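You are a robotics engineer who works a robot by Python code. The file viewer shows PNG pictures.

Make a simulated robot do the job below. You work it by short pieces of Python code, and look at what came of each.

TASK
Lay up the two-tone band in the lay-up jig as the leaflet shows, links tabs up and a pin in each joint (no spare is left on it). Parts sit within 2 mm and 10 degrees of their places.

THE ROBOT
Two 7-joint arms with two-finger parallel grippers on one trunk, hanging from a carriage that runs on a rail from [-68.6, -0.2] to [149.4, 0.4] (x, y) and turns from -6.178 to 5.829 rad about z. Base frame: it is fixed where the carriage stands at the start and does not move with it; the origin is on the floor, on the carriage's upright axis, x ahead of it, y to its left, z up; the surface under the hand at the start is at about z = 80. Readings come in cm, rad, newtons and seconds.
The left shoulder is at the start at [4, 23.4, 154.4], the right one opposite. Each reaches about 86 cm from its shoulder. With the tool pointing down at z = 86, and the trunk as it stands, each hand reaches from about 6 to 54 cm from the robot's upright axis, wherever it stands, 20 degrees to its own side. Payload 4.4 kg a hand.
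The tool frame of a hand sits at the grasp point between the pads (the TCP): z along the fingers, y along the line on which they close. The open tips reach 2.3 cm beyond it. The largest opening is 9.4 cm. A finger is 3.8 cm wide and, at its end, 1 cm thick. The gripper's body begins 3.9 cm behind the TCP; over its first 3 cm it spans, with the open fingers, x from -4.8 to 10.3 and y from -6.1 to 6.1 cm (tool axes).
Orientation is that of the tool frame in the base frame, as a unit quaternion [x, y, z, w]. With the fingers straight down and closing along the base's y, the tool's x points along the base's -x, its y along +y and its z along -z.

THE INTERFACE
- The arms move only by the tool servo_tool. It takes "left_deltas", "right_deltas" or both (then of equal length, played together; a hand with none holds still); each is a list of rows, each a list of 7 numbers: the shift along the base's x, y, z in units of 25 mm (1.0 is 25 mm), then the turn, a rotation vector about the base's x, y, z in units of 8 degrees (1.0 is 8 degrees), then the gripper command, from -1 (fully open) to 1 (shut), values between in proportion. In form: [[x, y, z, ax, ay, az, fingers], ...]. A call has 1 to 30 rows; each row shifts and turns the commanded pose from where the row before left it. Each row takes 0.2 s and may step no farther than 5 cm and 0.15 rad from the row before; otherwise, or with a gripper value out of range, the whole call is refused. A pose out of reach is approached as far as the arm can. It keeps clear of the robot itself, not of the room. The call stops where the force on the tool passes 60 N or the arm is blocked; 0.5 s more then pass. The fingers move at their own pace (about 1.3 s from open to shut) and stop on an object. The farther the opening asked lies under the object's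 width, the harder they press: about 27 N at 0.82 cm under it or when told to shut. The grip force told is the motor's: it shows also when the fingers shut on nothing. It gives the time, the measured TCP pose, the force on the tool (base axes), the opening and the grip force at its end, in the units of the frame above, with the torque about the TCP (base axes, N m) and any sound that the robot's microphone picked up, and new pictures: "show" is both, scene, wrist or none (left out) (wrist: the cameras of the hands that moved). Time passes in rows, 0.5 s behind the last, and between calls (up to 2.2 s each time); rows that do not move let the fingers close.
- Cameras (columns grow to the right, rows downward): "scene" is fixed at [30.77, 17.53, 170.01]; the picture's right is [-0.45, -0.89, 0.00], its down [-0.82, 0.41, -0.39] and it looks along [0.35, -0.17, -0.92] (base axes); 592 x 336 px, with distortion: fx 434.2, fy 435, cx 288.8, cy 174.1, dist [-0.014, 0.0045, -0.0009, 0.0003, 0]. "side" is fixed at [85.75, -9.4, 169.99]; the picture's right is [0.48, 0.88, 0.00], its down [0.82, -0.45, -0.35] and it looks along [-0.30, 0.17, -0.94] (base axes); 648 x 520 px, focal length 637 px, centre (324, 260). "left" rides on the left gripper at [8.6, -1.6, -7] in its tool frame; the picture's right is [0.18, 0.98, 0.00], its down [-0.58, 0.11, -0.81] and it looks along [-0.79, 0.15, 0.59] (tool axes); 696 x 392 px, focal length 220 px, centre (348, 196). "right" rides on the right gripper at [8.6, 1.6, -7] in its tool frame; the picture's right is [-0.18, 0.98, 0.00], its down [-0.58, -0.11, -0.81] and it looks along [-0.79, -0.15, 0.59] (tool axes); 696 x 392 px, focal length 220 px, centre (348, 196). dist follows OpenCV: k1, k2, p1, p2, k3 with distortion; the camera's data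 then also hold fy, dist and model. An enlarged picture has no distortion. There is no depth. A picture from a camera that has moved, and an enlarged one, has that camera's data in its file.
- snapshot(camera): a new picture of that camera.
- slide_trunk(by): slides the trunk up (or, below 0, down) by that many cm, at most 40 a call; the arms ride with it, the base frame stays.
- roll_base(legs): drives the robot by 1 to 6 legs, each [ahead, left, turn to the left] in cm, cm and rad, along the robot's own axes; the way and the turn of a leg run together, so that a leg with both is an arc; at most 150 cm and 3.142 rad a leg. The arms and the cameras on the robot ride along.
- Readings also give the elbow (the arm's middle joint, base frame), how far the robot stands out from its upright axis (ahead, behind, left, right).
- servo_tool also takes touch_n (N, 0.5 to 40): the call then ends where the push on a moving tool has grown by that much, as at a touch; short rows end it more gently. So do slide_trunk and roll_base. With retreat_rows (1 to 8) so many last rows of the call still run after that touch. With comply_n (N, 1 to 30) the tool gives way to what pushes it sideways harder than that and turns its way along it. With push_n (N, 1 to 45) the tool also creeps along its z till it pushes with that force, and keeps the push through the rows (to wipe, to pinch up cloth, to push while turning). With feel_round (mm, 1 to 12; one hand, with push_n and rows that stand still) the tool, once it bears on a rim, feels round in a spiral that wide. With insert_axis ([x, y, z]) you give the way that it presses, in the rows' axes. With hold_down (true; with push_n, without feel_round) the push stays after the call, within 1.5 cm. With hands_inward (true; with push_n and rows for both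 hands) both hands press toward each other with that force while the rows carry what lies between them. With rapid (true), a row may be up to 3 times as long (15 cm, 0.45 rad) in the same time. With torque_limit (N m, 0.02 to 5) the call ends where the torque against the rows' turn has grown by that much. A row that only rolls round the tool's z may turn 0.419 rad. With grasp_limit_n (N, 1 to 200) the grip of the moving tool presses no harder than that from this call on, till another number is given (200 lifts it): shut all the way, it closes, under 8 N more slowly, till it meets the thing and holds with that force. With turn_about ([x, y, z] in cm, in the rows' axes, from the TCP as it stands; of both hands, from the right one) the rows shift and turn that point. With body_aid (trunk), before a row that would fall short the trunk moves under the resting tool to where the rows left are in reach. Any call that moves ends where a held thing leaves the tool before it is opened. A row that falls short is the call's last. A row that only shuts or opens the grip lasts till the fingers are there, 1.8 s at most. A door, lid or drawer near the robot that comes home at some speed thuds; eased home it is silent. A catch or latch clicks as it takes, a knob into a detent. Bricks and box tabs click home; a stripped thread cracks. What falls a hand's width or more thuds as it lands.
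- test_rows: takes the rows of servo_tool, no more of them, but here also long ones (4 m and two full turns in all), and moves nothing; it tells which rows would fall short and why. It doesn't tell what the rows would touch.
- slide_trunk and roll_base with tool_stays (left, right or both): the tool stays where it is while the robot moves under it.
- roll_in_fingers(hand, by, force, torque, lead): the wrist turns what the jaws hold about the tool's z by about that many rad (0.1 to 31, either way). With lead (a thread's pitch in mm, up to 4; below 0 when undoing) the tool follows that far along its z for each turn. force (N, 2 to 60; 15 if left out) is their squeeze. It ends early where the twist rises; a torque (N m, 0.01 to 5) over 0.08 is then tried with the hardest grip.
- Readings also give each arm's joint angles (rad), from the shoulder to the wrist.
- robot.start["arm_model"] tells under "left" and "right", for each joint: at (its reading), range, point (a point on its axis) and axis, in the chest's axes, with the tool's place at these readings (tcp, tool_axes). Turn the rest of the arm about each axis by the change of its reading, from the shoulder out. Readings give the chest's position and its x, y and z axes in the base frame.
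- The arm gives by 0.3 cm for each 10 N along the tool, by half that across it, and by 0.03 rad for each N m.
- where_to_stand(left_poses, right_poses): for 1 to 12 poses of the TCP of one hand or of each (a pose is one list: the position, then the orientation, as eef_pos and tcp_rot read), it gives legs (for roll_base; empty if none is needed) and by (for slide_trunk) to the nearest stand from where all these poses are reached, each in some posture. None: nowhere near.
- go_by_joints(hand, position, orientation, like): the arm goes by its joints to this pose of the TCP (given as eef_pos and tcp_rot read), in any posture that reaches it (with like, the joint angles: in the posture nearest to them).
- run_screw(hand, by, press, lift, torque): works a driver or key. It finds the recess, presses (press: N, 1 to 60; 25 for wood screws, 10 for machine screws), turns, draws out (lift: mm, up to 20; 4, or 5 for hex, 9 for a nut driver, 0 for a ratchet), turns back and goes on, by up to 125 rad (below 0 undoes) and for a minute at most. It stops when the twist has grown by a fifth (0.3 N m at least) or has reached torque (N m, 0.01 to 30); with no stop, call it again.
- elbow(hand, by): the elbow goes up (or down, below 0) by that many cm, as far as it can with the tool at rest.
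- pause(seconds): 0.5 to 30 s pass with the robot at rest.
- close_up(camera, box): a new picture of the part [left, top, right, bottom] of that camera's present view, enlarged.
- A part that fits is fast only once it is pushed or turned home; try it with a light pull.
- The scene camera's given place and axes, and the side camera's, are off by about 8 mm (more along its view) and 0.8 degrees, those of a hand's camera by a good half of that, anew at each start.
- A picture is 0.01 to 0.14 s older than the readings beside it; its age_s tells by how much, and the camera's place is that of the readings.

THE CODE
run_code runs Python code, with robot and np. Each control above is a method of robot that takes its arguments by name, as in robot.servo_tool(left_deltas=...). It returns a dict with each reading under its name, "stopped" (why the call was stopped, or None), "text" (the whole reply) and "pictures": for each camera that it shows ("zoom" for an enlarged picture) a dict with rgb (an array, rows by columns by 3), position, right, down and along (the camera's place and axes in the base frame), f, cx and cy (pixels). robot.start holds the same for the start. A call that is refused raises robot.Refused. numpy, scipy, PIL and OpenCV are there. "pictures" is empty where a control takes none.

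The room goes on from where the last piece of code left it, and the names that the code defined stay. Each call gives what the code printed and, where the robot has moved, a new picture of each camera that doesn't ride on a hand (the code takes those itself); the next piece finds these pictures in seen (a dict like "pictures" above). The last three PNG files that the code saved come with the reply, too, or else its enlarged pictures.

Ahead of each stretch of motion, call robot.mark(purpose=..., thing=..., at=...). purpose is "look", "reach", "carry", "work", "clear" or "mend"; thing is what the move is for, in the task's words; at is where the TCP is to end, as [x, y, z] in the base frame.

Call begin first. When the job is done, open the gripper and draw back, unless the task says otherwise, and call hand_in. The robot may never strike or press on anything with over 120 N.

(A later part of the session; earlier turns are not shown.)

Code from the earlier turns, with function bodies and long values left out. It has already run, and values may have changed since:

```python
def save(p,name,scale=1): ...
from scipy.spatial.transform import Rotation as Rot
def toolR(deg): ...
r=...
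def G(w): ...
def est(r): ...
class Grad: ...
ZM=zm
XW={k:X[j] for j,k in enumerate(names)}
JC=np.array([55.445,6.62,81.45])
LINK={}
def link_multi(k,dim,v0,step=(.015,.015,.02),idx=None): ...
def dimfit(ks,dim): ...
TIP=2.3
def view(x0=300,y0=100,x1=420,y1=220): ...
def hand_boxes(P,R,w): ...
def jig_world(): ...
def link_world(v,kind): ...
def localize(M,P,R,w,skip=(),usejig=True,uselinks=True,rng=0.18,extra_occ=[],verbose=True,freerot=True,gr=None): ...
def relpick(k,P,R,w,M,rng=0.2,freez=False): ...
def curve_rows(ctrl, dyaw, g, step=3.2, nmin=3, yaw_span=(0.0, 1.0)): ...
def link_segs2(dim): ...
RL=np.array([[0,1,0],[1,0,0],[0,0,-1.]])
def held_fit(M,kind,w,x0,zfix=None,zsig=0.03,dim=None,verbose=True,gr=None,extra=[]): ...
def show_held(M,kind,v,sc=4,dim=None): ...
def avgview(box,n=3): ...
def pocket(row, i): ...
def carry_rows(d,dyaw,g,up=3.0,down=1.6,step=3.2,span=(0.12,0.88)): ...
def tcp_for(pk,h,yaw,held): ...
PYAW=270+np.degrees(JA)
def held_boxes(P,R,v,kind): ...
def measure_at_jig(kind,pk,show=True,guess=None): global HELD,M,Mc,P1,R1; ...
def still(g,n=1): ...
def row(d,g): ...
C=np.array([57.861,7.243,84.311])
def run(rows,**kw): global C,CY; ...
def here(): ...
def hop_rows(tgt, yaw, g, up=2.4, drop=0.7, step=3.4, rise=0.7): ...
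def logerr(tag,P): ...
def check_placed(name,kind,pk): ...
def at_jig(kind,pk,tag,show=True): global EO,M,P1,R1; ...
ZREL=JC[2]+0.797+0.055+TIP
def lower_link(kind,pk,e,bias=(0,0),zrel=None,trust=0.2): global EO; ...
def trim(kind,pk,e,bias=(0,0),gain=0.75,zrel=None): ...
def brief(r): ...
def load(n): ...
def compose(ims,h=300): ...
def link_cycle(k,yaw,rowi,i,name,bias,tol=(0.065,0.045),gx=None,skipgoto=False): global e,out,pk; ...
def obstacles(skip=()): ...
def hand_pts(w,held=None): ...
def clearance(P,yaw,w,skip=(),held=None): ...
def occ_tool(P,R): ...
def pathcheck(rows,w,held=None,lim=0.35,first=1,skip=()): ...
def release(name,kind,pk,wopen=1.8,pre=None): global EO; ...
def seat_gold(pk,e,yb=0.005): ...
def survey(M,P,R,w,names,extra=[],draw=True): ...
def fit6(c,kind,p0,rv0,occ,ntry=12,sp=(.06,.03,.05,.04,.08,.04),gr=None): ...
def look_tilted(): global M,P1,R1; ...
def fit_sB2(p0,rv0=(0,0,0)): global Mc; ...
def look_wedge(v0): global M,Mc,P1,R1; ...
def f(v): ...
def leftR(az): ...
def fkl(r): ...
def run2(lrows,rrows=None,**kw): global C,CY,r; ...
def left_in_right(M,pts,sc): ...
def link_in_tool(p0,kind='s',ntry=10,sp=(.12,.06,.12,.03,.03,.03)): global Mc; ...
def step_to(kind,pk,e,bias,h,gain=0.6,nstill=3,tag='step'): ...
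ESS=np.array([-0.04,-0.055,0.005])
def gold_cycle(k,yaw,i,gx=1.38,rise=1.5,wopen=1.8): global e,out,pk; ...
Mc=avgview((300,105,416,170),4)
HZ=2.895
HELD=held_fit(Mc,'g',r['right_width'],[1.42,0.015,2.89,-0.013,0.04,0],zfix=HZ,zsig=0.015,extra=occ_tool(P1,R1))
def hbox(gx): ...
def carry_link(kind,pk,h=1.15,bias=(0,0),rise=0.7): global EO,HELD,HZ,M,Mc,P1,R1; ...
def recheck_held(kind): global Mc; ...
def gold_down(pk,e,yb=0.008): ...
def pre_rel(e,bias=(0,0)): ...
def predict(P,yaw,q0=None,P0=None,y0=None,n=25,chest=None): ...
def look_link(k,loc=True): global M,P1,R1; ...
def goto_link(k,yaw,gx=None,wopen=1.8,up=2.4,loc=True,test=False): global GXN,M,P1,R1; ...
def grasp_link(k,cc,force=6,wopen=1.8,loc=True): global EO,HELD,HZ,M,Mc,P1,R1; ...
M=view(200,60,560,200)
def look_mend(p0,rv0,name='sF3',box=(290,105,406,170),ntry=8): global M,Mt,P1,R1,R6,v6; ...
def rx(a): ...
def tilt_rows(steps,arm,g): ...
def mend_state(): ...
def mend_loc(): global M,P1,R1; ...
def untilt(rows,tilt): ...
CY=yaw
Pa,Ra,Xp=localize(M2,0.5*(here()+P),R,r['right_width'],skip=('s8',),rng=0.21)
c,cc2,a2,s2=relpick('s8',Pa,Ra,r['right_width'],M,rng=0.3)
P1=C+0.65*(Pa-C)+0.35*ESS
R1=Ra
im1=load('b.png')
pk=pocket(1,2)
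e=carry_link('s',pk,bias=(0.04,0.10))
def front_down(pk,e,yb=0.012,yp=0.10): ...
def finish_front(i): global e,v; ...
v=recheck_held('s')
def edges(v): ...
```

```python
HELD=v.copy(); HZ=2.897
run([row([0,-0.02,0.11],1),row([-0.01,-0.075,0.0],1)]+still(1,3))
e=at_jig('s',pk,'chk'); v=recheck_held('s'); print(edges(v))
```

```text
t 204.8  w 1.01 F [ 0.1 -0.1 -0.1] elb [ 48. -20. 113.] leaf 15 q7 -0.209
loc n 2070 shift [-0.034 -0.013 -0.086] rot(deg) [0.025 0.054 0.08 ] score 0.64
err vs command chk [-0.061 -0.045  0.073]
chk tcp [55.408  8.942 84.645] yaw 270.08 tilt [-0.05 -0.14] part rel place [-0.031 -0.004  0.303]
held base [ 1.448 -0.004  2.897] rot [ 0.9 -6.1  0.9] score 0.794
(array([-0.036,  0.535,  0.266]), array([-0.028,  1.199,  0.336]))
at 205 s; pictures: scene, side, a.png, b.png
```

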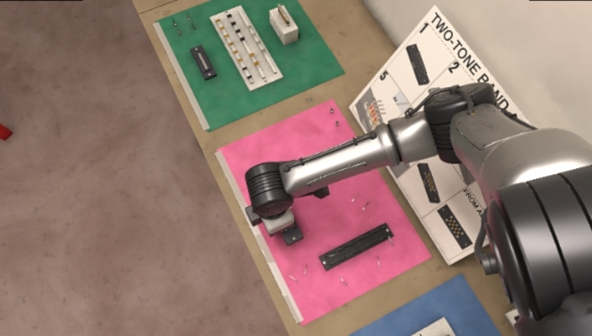

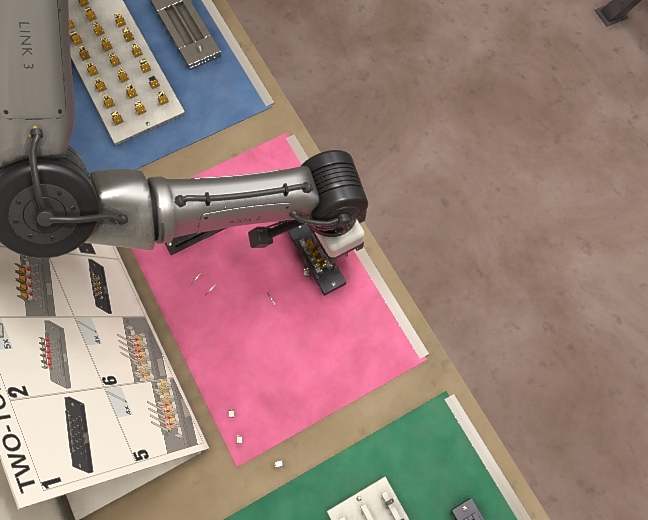

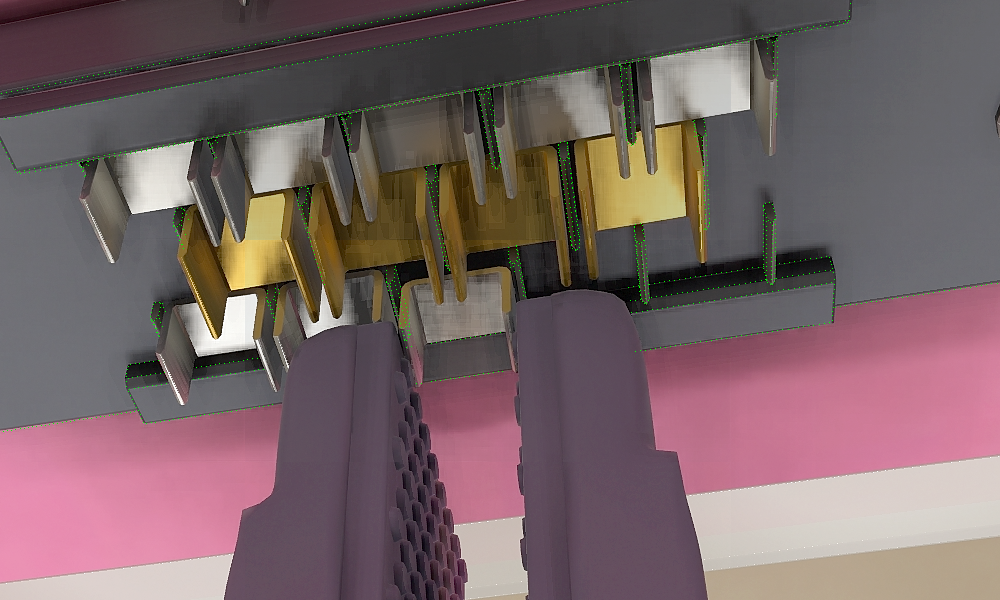

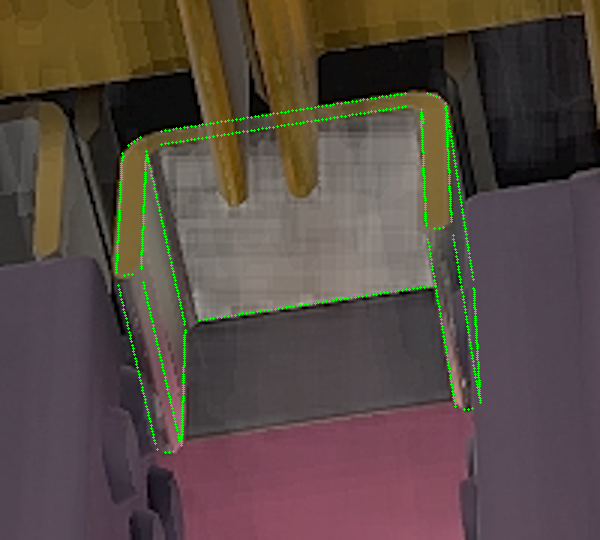

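```python
robot.mark(purpose='carry',thing='steel link',at=[55.43,8.94,84.6])
run([row([0.015,0,-0.04],1)]+still(1,1)); e=at_jig('s',pk,'chk'); b_,f_=edges(v); print(b_,f_,r['right_mean force'] if 'right_mean force' in r else r['right_ft_force'])
if 0.51<b_[1]<0.57 and abs(e[0])<0.06: release('sF2','s',pk)
else: print('NOT RELEASED')
```

```text
t 205.3  w 1.01 F [0.1 0.6 0.1] elb [ 48. -20. 113.] leaf 15 q7 -0.209
loc n 2046 shift [-0.015  0.016  0.014] rot(deg) [ 0.067 -0.027  0.07 ] score 0.62
err vs command chk [-0.076 -0.029  0.087]
chk tcp [55.408  8.958 84.618] yaw 270.07 tilt [ 0.03 -0.1 ] part rel place [-0.028  0.014  0.275]
[-0.033  0.554  0.239] [-0.024  1.217  0.309] [0.1, 0.6, 0.1]
t 206.1  w 1.81 F [0.  0.2 0.2] elb [ 48. -20. 113.] leaf 15 q7 -0.209
loc n 2045 shift [ 0.001 -0.027  0.051] rot(deg) [-0.034 -0.005  0.075] score 0.61
placed sF2 offset mm [ 0.18 -0.17  0.  ] yaw 0.4 score 0.79
at 206 s; pictures: scene, side, a.png, b.png
```

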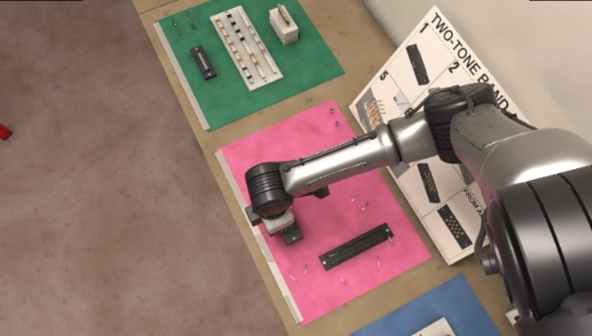

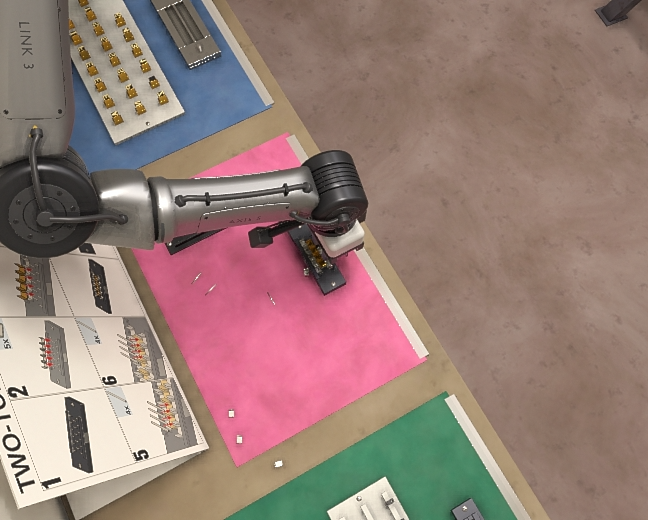

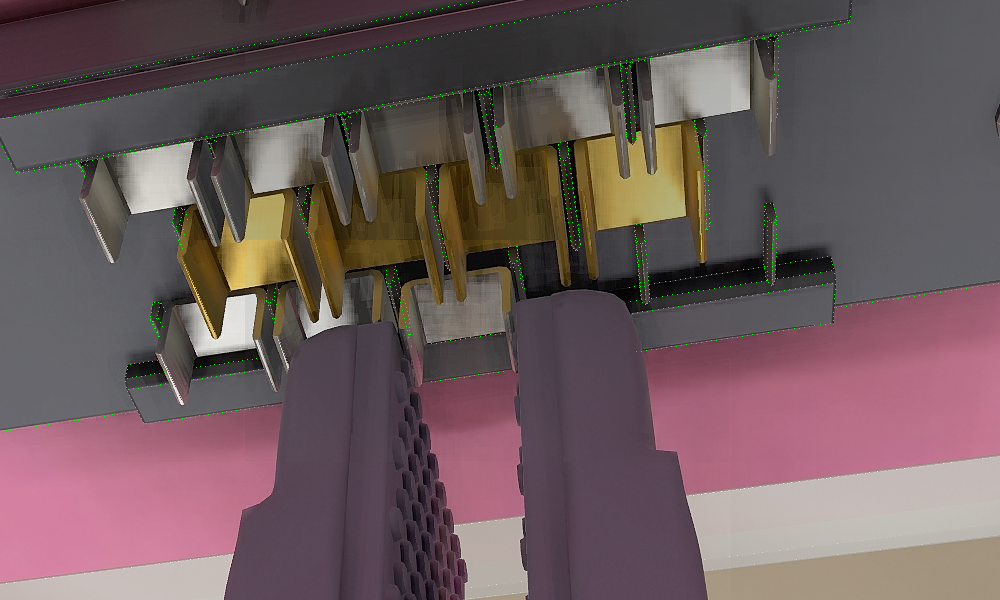

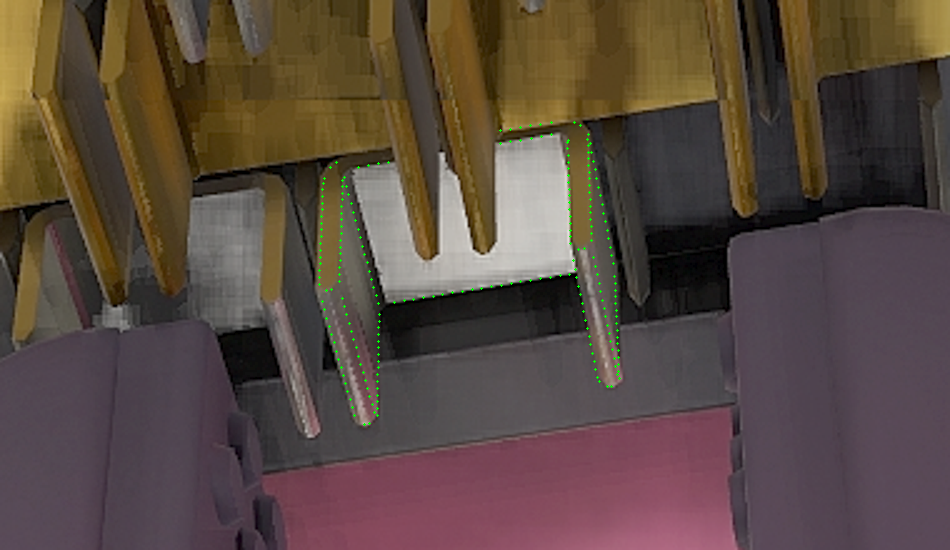

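```python
print(predict(np.r_[LINK['s11'][:2]-1.45*toolR(165.8)[:2,0],83.0],165.8))
goto_link('s11',165.8,test=True)
out=goto_link('s11',165.8,loc=False); print(out,here(),est(r)[0])
c,cc3,a3,s3=relpick('s11',P1,R1,r['right_width'],M,rng=0.3,freez=True); print(cc3,s3,(cc3-P1)@R1)
```

```text
(array([-0.23,  0.75,  0.62,  0.71,  0.84, -1.15,  0.44]), array([ 52., -16., 114.]), np.float64(13.8))
path rows 17 least clearance (0.69, 'gP0', np.float64(1.0))
every row is in reach
path rows 17 least clearance (0.69, 'gP0', np.float64(1.0))
t 209.8  w 1.81 F [-0.2 -0.2 -0.6] elb [ 51. -17. 115.] leaf 19 q7 0.464
link [ 79.36  -12.108  80.057] map [ 79.251 -12.081] yaw 74.4 score 0.71 in tool [ 1.309 -0.023  3.995]
(array([ 79.36 , -12.108,  80.057]), np.float64(1.298053059668751), np.float64(0.7103453652901573)) [ 80.657 -12.437  84.054] [ 80.551 -12.372  84.053]
[ 79.24  -12.054  80.234] 0.7312161520052375 [1.438 0.001 3.818]
at 210 s; pictures: scene, side, a.png
```

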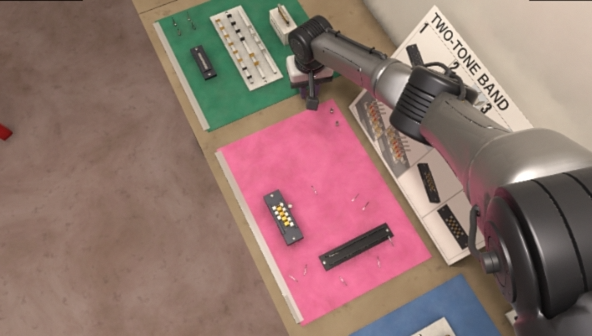

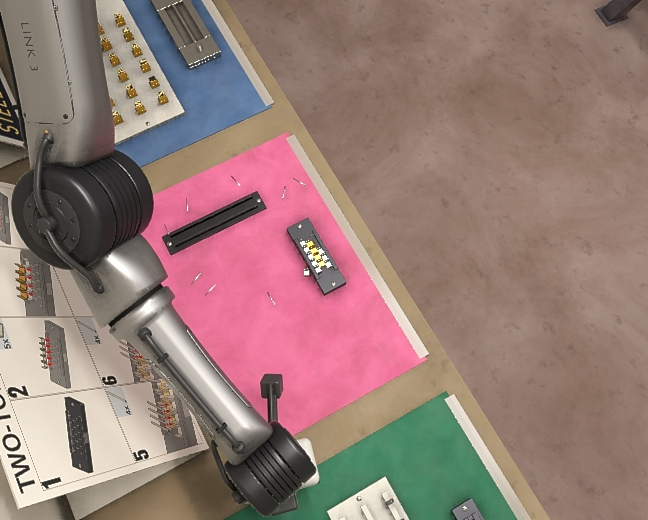

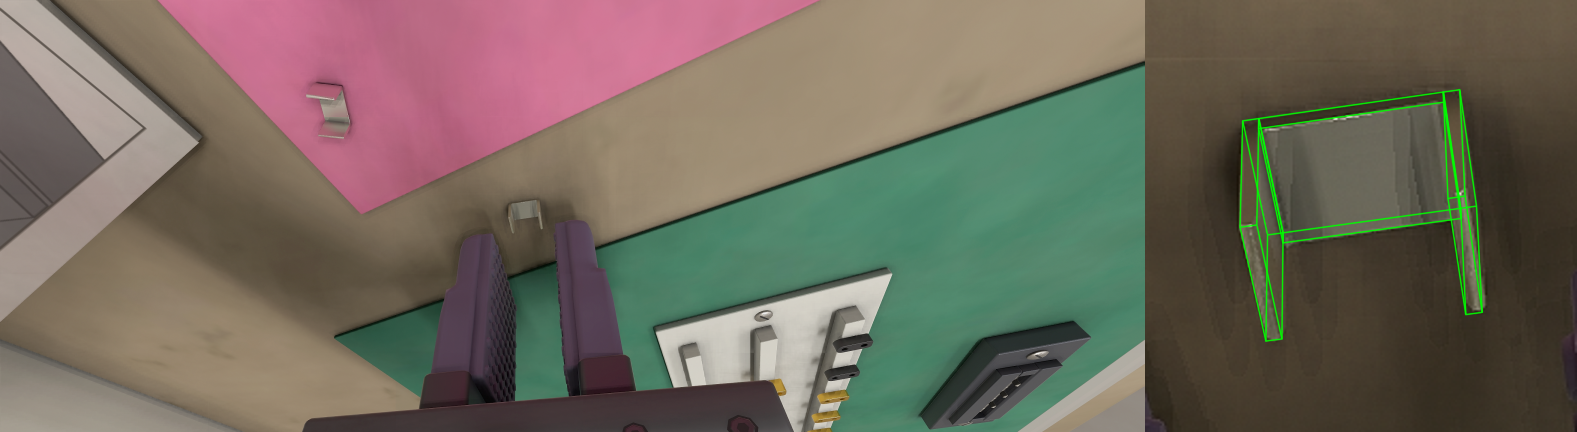

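```python
cc,a,s=out
_,c2,a2,s2=relpick('s10',P1,R1,r['right_width'],M,rng=0.3); print(c2,LINK['s10'],s2,P1)
grasp_link('s11',cc,loc=False); im1=load('b.png'); pk=pocket(1,1); e=carry_link('s',pk,bias=(0.04,0.09)); compose([im1,load('b.png'),load('a.png')],380)
```

```text
[ 73.996 -15.342  80.261] [ 73.869 -15.323   2.588  80.261] 0.6270691564353823 [ 80.625 -12.417  84.053]
t 211.8  w 1.01 F [ 0.3  0.  -0.2] elb [ 52. -15. 114.] leaf 20 q7 0.436
held base [1.551 0.001 2.9  ] rot [ 1.1 -0.8  0.5] score 0.779
held base [ 1.516 -0.006  2.944] rot [ 1.4 -0.9  0.6] score 0.781
HZ loc 2.8994011557485058 free 2.944340951277417 width 1.01
held base [ 1.53  -0.003  2.926] rot [ 1.3 -0.9  0.5] score 0.780
path rows 17 least clearance (0.35, 'gP0', np.float64(17.0))
t 215.5  w 1.01 F [-0.7 -0.4  0.5] elb [ 47. -21. 113.] leaf 15 q7 -0.168
held base [1.566 0.016 2.879] rot [-0.3 -0.3 -0. ] score 0.797
held base [1.549 0.011 2.902] rot [-0.2 -0.3  0. ] score 0.795
loc n 2067 shift [-0.055  0.014  0.081] rot(deg) [ 0.023  0.001 -0.002] score 0.61
err vs command hover [-0.095 -0.041  0.086]
hover tcp [54.223  9.127 85.607] yaw 269.84 tilt [ 0.08 -0.06] part rel place [-0.032  0.083  1.256]
at 216 s; pictures: scene, side, c.png
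```

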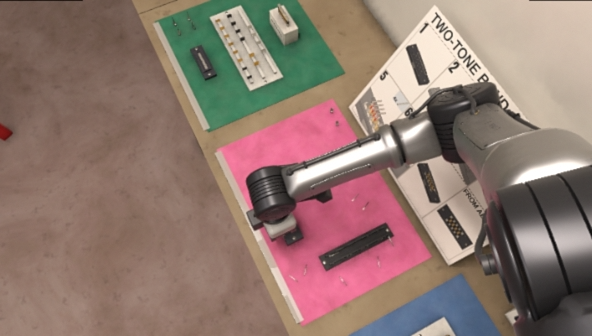

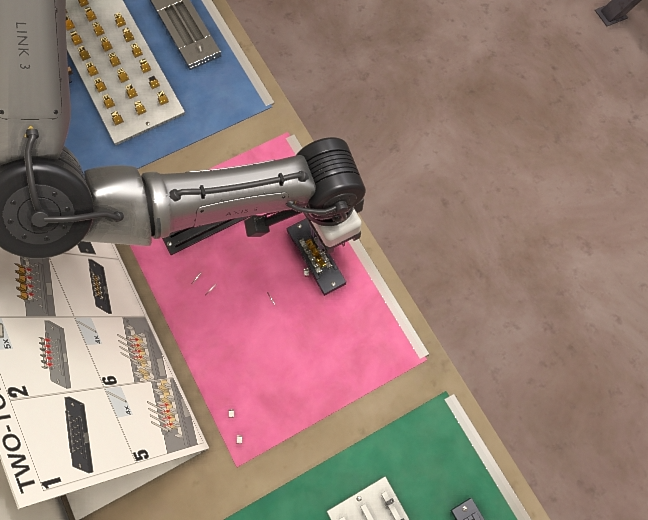

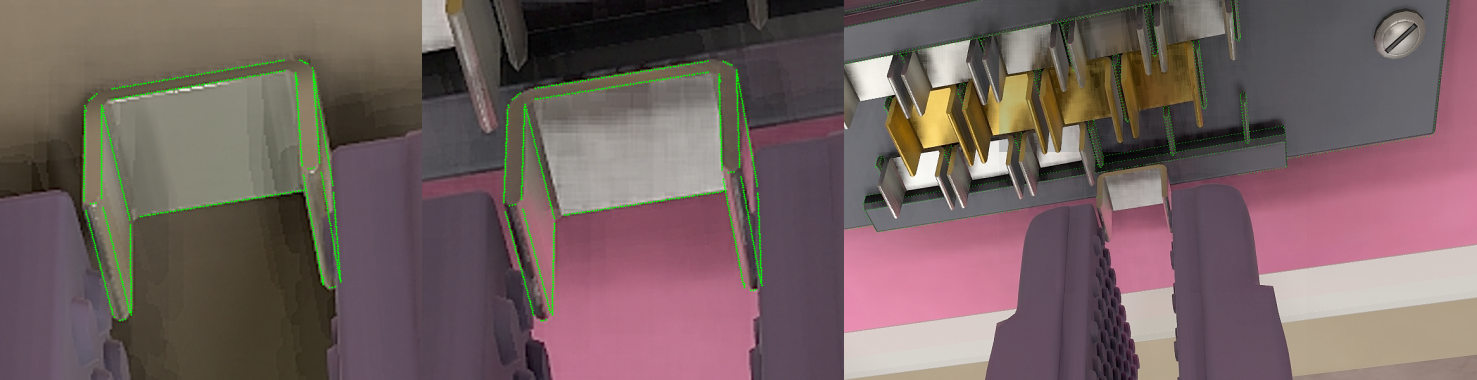

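```python
def front_down(pk,e,yb=-0.003,yp=0.085):
    global HELD
    if abs(e[0])>0.11 or abs(e[1]-yp)>0.08: e=step_to('s',pk,e,(0,yp),0.98,gain=0.6)
    e=step_to('s',pk,e,(0,yp),0.56,gain=0.4,nstill=2)
    e=step_to('s',pk,e,(0,yb),0.38,gain=0.75)
    hrel=ZREL-JC[2]-HZ
    for t in range(3):
        if abs(e[1]-yb)<0.03 and abs(e[0])<0.06 and e[2]<hrel+0.05: break
        e=step_to('s',pk,e,(0,yb),hrel+0.015 if abs(e[1]-yb)<0.06 else e[2],gain=0.5)
    v=recheck_held('s'); print('held change',v[:3]-HELD[:3],np.degrees(v[3:]-HELD[3:]),edges(v))
    return e,v
def finish_front(i):
    global e,v
    e,v=front_down(pk,e); im1=load('b.png'); b_,f_=edges(v)
    if 0.51<b_[1]<0.58 and abs(e[0])<0.07 and np.abs(np.degrees(v[3:]-HELD[3:])).max()<2.5 and e[2]<0.33:
        release('sF%d'%i,'s',pk,pre=pre_rel(e)); compose([im1,load('b.png')],400)
    else: print('NOT RELEASED')
finish_front(1)
```

```text
t 216.6  w 1.01 F [-0.3  0.3 -0.1] elb [ 47. -20. 113.] leaf 15 q7 -0.175
loc n 1977 shift [-0.059  0.054 -0.038] rot(deg) [ 0.043  0.003 -0.086] score 0.61
err vs command step [-0.154  0.013  0.048]
step tcp [54.176  9.182 84.872] yaw 269.75 tilt [ 0.08 -0.04] part rel place [-0.081  0.139  0.521]
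t 217.7  w 1.01 F [ 0.   0.  -0.4] elb [ 47. -20. 113.] leaf 15 q7 -0.178
loc n 1928 shift [0.062 0.035 0.078] rot(deg) [-0.041  0.041  0.021] score 0.61
err vs command step [-0.092  0.048  0.125]
step tcp [54.299  9.11  84.809] yaw 269.70 tilt [ 0.04 -0.12] part rel place [0.038 0.063 0.46 ]
t 218.6  w 1.01 F [-0.2  0.4  0.3] elb [ 47. -20. 113.] leaf 15 q7 -0.176
loc n 1919 shift [-0.025 -0.034 -0.049] rot(deg) [ 0.023 -0.027 -0.016] score 0.63
err vs command step [-0.117  0.014  0.076]
step tcp [54.255  9.043 84.759] yaw 269.66 tilt [ 0.11 -0.06] part rel place [-0.003 -0.001  0.409]
t 219.7  w 1.01 F [ 0.  -0.   0.1] elb [ 47. -20. 113.] leaf 15 q7 -0.178
loc n 1908 shift [ 0.019 -0.013 -0.005] rot(deg) [ 0.017 -0.008 -0.009] score 0.63
err vs command step [-0.097  0.001  0.07 ]
step tcp [54.276  9.029 84.606] yaw 269.67 tilt [ 0.09 -0.06] part rel place [ 0.017 -0.015  0.256]
held base [1.558 0.012 2.91 ] rot [0.3 1.3 0.2] score 0.816
held change [0.01  0.001 0.008] [0.52  1.66  0.117] (array([0.014, 0.515, 0.256]), array([0.019, 1.181, 0.24 ]))
t 220.4  w 1.85 F [ 1.   0.  -0.1] elb [ 47. -20. 113.] leaf 15 q7 -0.178
loc n 1894 shift [ 0.002  0.004 -0.048] rot(deg) [ 0.021 -0.046 -0.011] score 0.63
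placed sF1 offset mm [ 0.16 -0.5   0.  ] yaw 0.4 score 0.76
at 220 s; pictures: scene, side, c.png
```

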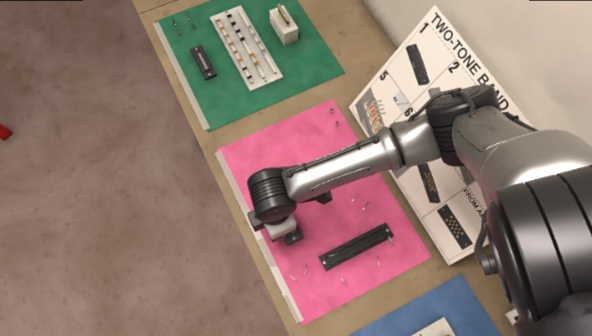

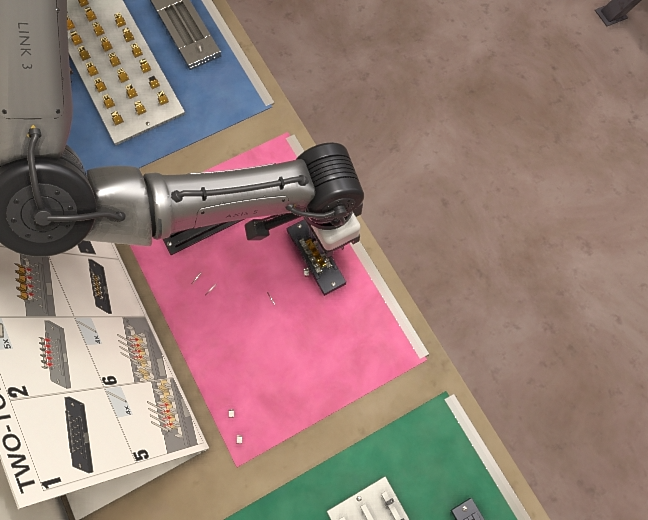

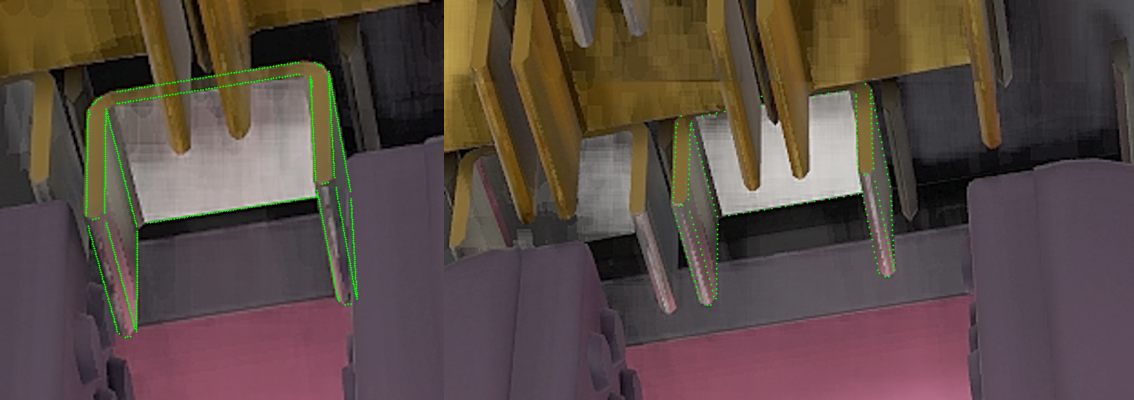

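```python
LINK['s9'][:2]=[70.22,-14.78]
print(predict(np.r_[LINK['s9'][:2]+1.3*toolR(64.5)[:2,0],83.2],64.5,n=30))
print(clearance(np.r_[LINK['s9'][:2]+1.3*toolR(64.5)[:2,0],83.17],64.5,1.85,('s9',)))
goto_link('s9',64.5,gx=-1.3,test=True,up=3.0)
tgt=np.r_[LINK['s9'][:2]+1.3*toolR(64.5)[:2,0],84.26]; rows=hop_rows(tgt,64.5,G(1.8),up=3.0); print(len(rows))
def leafcheck(rows):
    A=np.array(rows); Pp=here()+np.cumsum(A[:,:3],0)*2.5; Y=CY+np.cumsum(A[:,5])*8
    B=np.array([[x,y,-3.9] for x in(-4.8,10.3) for y in(-6.1,6.1)])
    return min(((p+B@toolR(y).T-[0,-19.45,80.3])@[0,.872,.489]).min() for p,y in zip(Pp,Y))
print(leafcheck(rows))
```

```text
(array([-0.19,  0.29,  1.2 ,  1.26,  0.29, -1.47,  2.03]), array([ 39., -13., 106.]), np.float64(12.0))
[(0.97, 's10'), (17.88, 'jig')]
path rows 30 least clearance (0.74, 'gP0', np.float64(1.0))
every row is in reach
30
2.8711150860215504
at 220 s; pictures: scene, side
```

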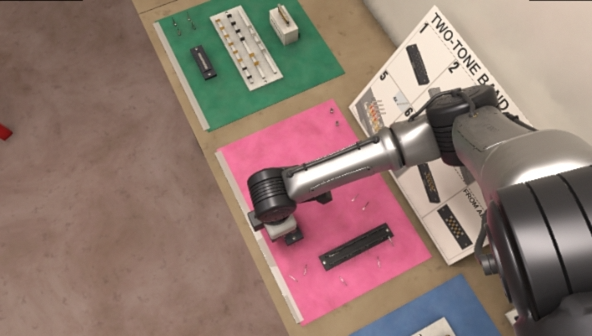

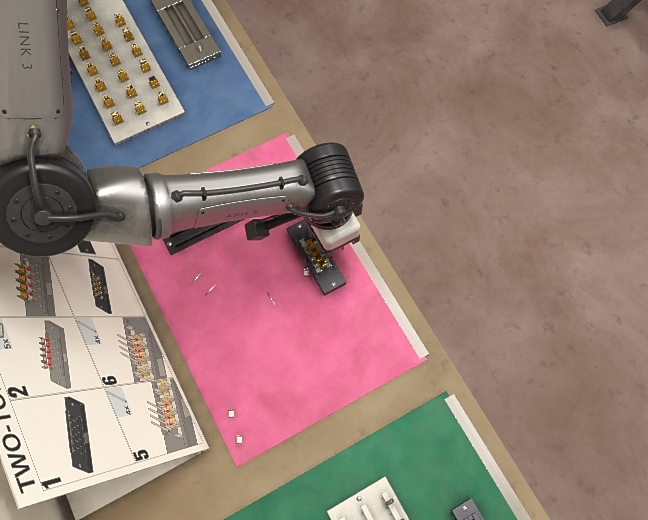

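```python
out=goto_link('s9',64.5,gx=-1.3,up=3.0,loc=False); print(out,here(),est(r)[0])
_,c2,a2,s2=relpick('s10',P1,R1,r['right_width'],M,rng=0.3); print(c2,LINK['s10'],s2)
```

```text
path rows 30 least clearance (0.74, 'gP0', np.float64(1.0))
t 226.7  w 1.85 F [-0.4  0.8  0. ] elb [ 38. -12. 105.] leaf 19 q7 2.014
link [ 70.328 -14.753  80.261] map [ 70.22 -14.78] yaw 154.3 score 0.78 in tool [-1.266  0.084  4.004]
(array([ 70.328, -14.753,  80.261]), np.float64(2.69231706264992), np.float64(0.781878474845884)) [ 70.78  -13.607  84.258] [ 70.831 -13.476  84.277]
[ 73.942 -15.3    80.261] [ 73.869 -15.323   2.588  80.261] 0.7463199089666819
at 227 s; pictures: scene, side, a.png
```

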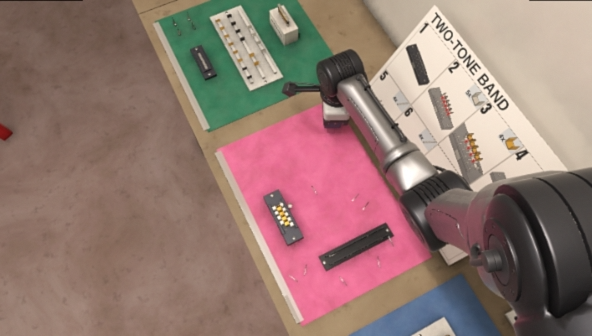

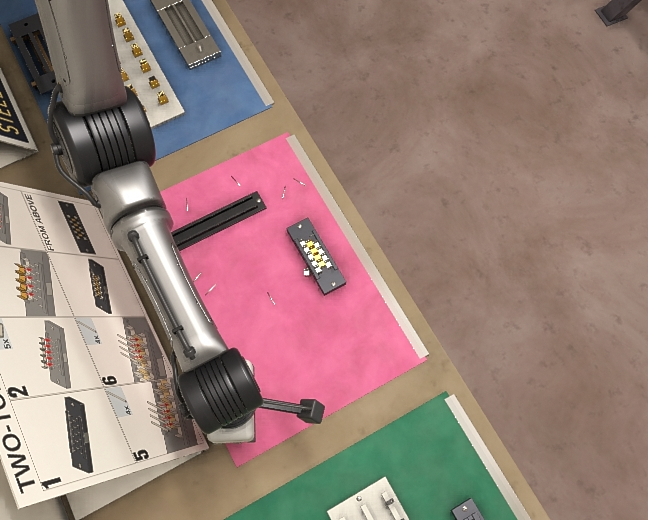

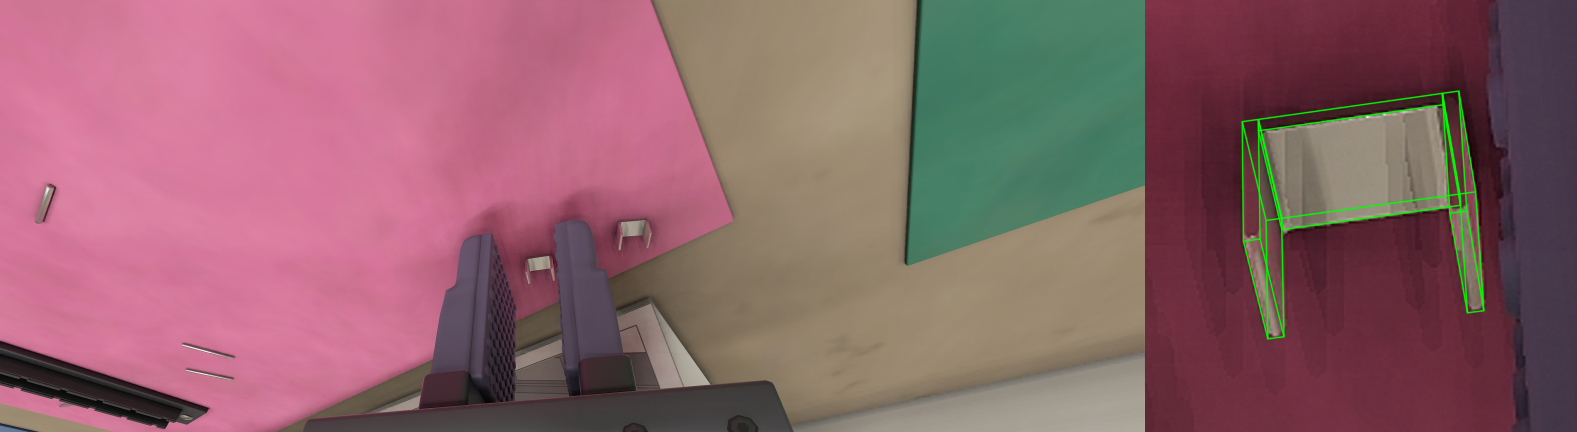

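```python
cc,a,s=out
grasp_link('s9',cc,loc=False,wopen=1.85); im1=load('b.png'); pk=pocket(1,0)
rows=hop_rows(tcp_for(pk+[0.04,0.09,0],1.15,PYAW,HELD),PYAW,1,up=2.9,drop=0.6); print(len(rows),leafcheck(rows)); assert leafcheck(rows)>1.5
e=carry_link('s',pk,bias=(0.04,0.09)); compose([im1,load('b.png'),load('a.png')],380)
```

```text
t 228.5  w 1.02 F [-0.3  0.1 -0.2] elb [ 39. -12. 105.] leaf 19 q7 2.007
held base [-1.399 -0.006  2.908] rot [ 0.8  0.2 -0.9] score 0.860
held base [-1.411 -0.009  2.919] rot [ 0.8  0.1 -0.9] score 0.860
HZ loc 2.9074360142521325 free 2.9189167130957707 width 1.02
held base [-1.405 -0.008  2.914] rot [ 0.8  0.2 -0.9] score 0.860
30 2.665757638090624
path rows 30 least clearance (0.35, 'gP0', np.float64(30.0))
t 234.9  w 1.02 F [-0.7  0.8  0.1] elb [ 46. -23. 114.] leaf 13 q7 -0.182
held base [-1.411 -0.004  2.911] rot [-0.2  0.4 -0.4] score 0.841
held base [-1.412 -0.004  2.912] rot [-0.2  0.3 -0.6] score 0.841
loc n 1507 shift [-0.022  0.121  0.064] rot(deg) [ 0.061  0.002 -0.075] score 0.65
err vs command hover [-0.062  0.066  0.069]
hover tcp [53.056  6.296 85.578] yaw 270.01 tilt [-0.08 -0.34] part rel place [0.013 0.2   1.208]
at 235 s; pictures: scene, side, c.png
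```

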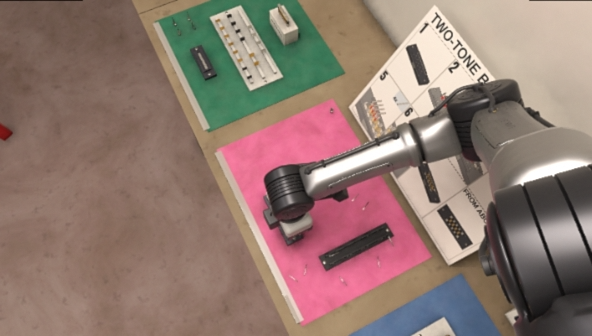

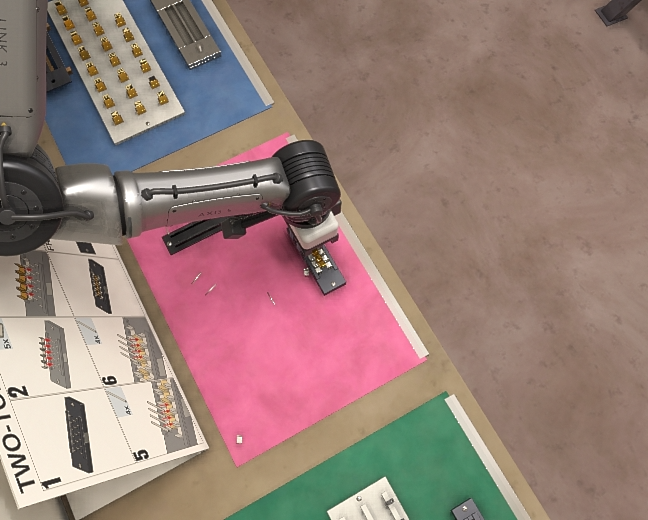

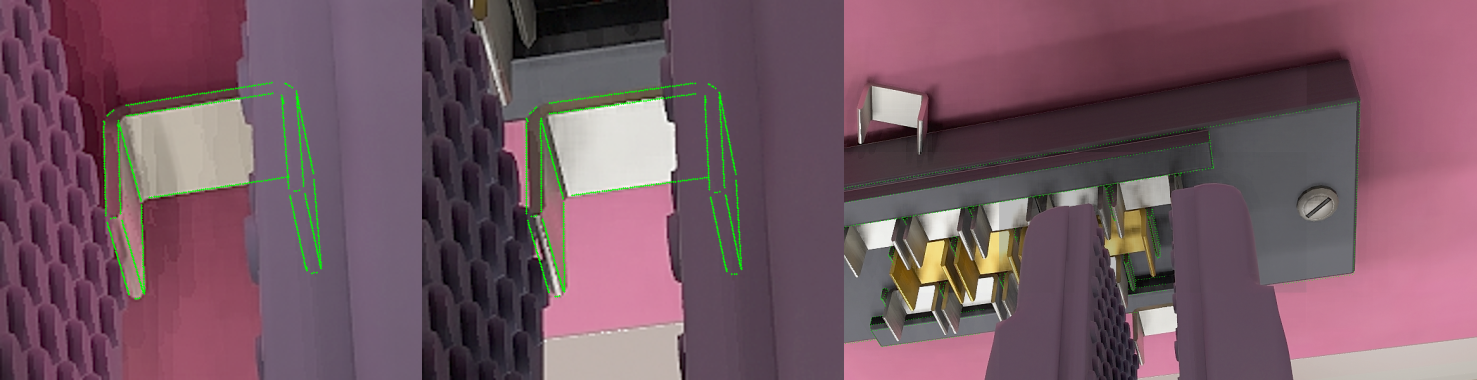

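```python
def front_down(pk,e,yb=0.0,yp=0.085):
    global HELD
    e=step_to('s',pk,e,(0,yp),0.56,gain=0.4,nstill=2)
    e=step_to('s',pk,e,(0,yb),0.39,gain=0.75)
    hrel=ZREL-JC[2]-HZ
    for t in range(3):
        if abs(e[1]-yb)<0.03 and abs(e[0])<0.06 and e[2]<hrel+0.055: break
        e=step_to('s',pk,e,(0,yb),hrel+0.025 if abs(e[1]-yb)<0.065 else e[2],gain=0.5)
    v=recheck_held('s'); print('held change',v[:3]-HELD[:3],np.degrees(v[3:]-HELD[3:]),edges(v))
    return e,v
finish_front(0)
```

```text
t 235.9  w 1.02 F [ 0.3 -0.1 -0.1] elb [ 46. -23. 114.] leaf 13 q7 -0.187
loc n 1351 shift [ 0.008 -0.047  0.002] rot(deg) [ 0.046 -0.03  -0.01 ] score 0.64
err vs command step [-0.054  0.019  0.071]
step tcp [53.059  6.203 84.932] yaw 270.07 tilt [-0.05 -0.36] part rel place [0.016 0.106 0.561]
t 237.0  w 1.02 F [-0.4  0.2 -0.1] elb [ 46. -23. 114.] leaf 13 q7 -0.188
loc n 1253 shift [-0.042 -0.012 -0.033] rot(deg) [ 0.015 -0.043 -0.02 ] score 0.67
err vs command step [-0.096  0.007  0.038]
step tcp [53.005  6.111 84.728] yaw 270.06 tilt [-0.04 -0.23] part rel place [-0.037  0.021  0.36 ]
t 237.9  w 1.02 F [-0.2 -0.1  0. ] elb [ 46. -23. 114.] leaf 13 q7 -0.192
loc n 1206 shift [ 0.067 -0.031 -0.004] rot(deg) [ 0.027 -0.026 -0.009] score 0.66
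err vs command step [-0.029 -0.023  0.034]
step tcp [53.091  6.07  84.627] yaw 270.07 tilt [-0.05 -0.22] part rel place [ 0.047 -0.019  0.26 ]
held base [-1.407 -0.     2.911] rot [ 1.   0.8 -0.2] score 0.854
held change [ 0.005  0.004 -0.001] [1.232 0.415 0.425] (array([0.045, 0.512, 0.267]), array([0.042, 1.179, 0.255]))
t 238.6  w 1.81 F [1.2 0.4 0.1] elb [ 46. -23. 114.] leaf 13 q7 -0.192
loc n 1402 shift [ 0.024 -0.002  0.006] rot(deg) [-0.007 -0.019  0.017] score 0.65
placed sF0 offset mm [ 0.22 -0.49  0.  ] yaw 0.9 score 0.81
at 239 s; pictures: scene, side, c.png
```

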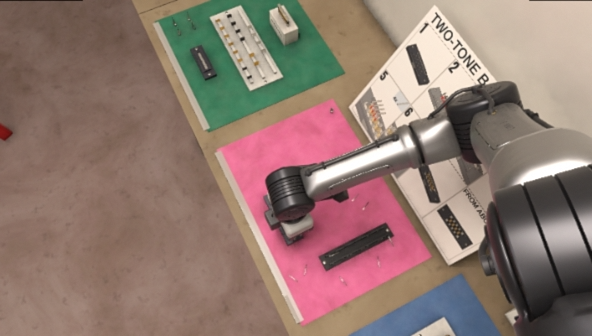

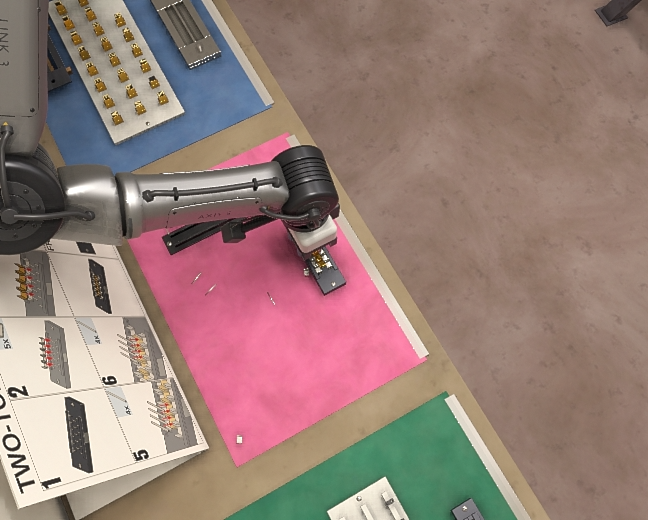

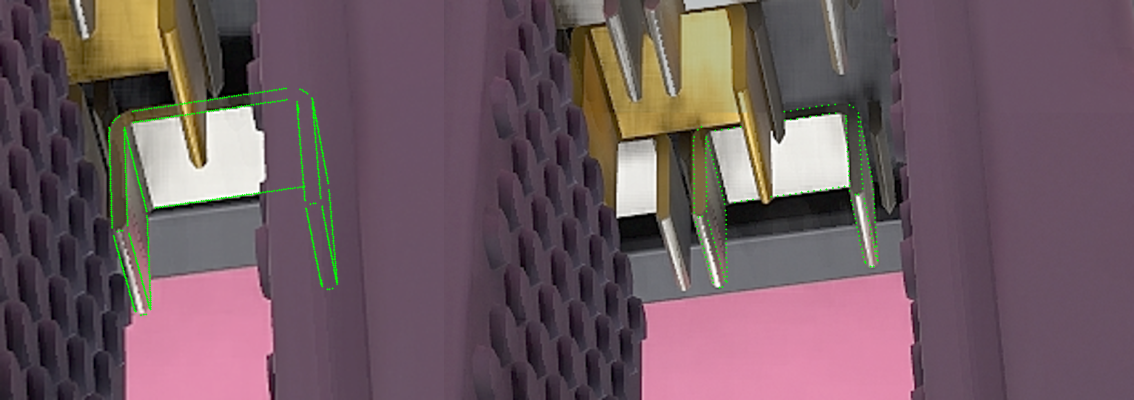

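```python
PIN={k:(np.array(XW[k+'a'],float),np.array(XW[k+'b'],float)) for k in ['p%d'%i for i in range(1,9)]}
for k,(a,b) in PIN.items():
    m=(a+b)/2; yw0=np.degrees(np.arctan2(*(b-a)[[1,0]]))%180
    for yw in (yw0,yw0+180,yw0+360):
        if 120<yw<400:
            P=np.r_[m[:2]-1.3*toolR(yw)[:2,0],ZM+TIP]; print(k,m.round(2),round(yw,1),*predict(P,yw),clearance(P,yw,1.1)[0])
z=robot.close_up(camera='side',box=[0,300,220,476])['pictures']['zoom']['rgb']
save(np.rot90(z,-1).copy(),'a.png',1.5)
```

```text
p1 [58.07 -2.33 80.34] 181.6 [-0.52  0.32  0.54  1.64  0.53 -1.34  0.72] [ 35. -22. 109.] 11.0 (4.34, 's0')
p1 [58.07 -2.33 80.34] 361.6 [-0.65  1.12 -0.35  1.71  0.8  -0.71 -1.49] [ 57. -22. 125.] 13.3 (4.34, 's0')
p2 [43.05 10.43 80.36] 208.9 [-0.43  0.19  0.15  1.85  0.24 -1.45  0.65] [ 31. -18. 106.] 12.5 (3.52, 'jig')
p2 [43.05 10.43 80.36] 388.9 [-0.22  0.91 -0.74  1.9   0.5  -1.1  -1.6 ] [ 53. -16. 116.] 13.4 (3.62, 'rack')
p3 [43.49  7.38 80.35] 141.2 [-0.4  -0.16  0.53  1.89  0.07 -1.47  1.37] [ 20. -14. 105.] 11.6 (0.3, 'rack')
p3 [43.49  7.38 80.35] 321.2 [-0.44  0.74 -0.38  1.91  0.45 -1.19 -0.67] [ 48. -21. 113.] 13.3 (1.88, 'rack')
p4 [38.11  1.63 80.35] 191.9 [-0.67  0.01  0.27  1.99  0.18 -1.34  0.79] [ 22. -24. 109.] 9.6 (0.0, 'rack')
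p4 [38.11  1.63 80.35] 371.9 [-0.5   0.88 -0.66  2.01  0.28 -1.07 -1.21] [ 51. -22. 117.] 13.2 (2.22, 'rack')
p5 [38.12 -6.87 80.34] 160.5 [-0.78 -0.17  0.52  1.99  0.27 -1.24  1.01] [ 15. -25. 112.] 8.3 (0.0, 'rack')
p5 [38.12 -6.87 80.34] 340.5 [-0.83  0.81 -0.41  2.02  0.19 -0.95 -0.79] [ 47. -29. 120.] 11.3 (2.02, 'rack')
p6 [ 49.85 -10.67  80.35] 295.6 [-0.98  0.76  0.03  1.85  0.59 -0.83 -0.54] [ 45. -32. 123.] 10.1 (2.2, 'rack')
p7 [52.5  -9.6  80.35] 289.4 [-0.93  0.76  0.08  1.8   0.67 -0.86 -0.53] [ 46. -31. 122.] 10.4 (5.1, 'rack')
p8 [ 40.72 -11.32  80.76] 177.7 [-0.87 -0.03  0.51  1.95  0.4  -1.17  0.76] [ 20. -29. 114.] 7.2 (0.0, 'rack')
p8 [ 40.72 -11.32  80.76] 357.7 [-0.93  0.92 -0.41  1.97  0.16 -0.78 -1.  ] [ 50. -29. 124.] 12.1 (0.0, 'rack')
at 239 s; pictures: a.png
```

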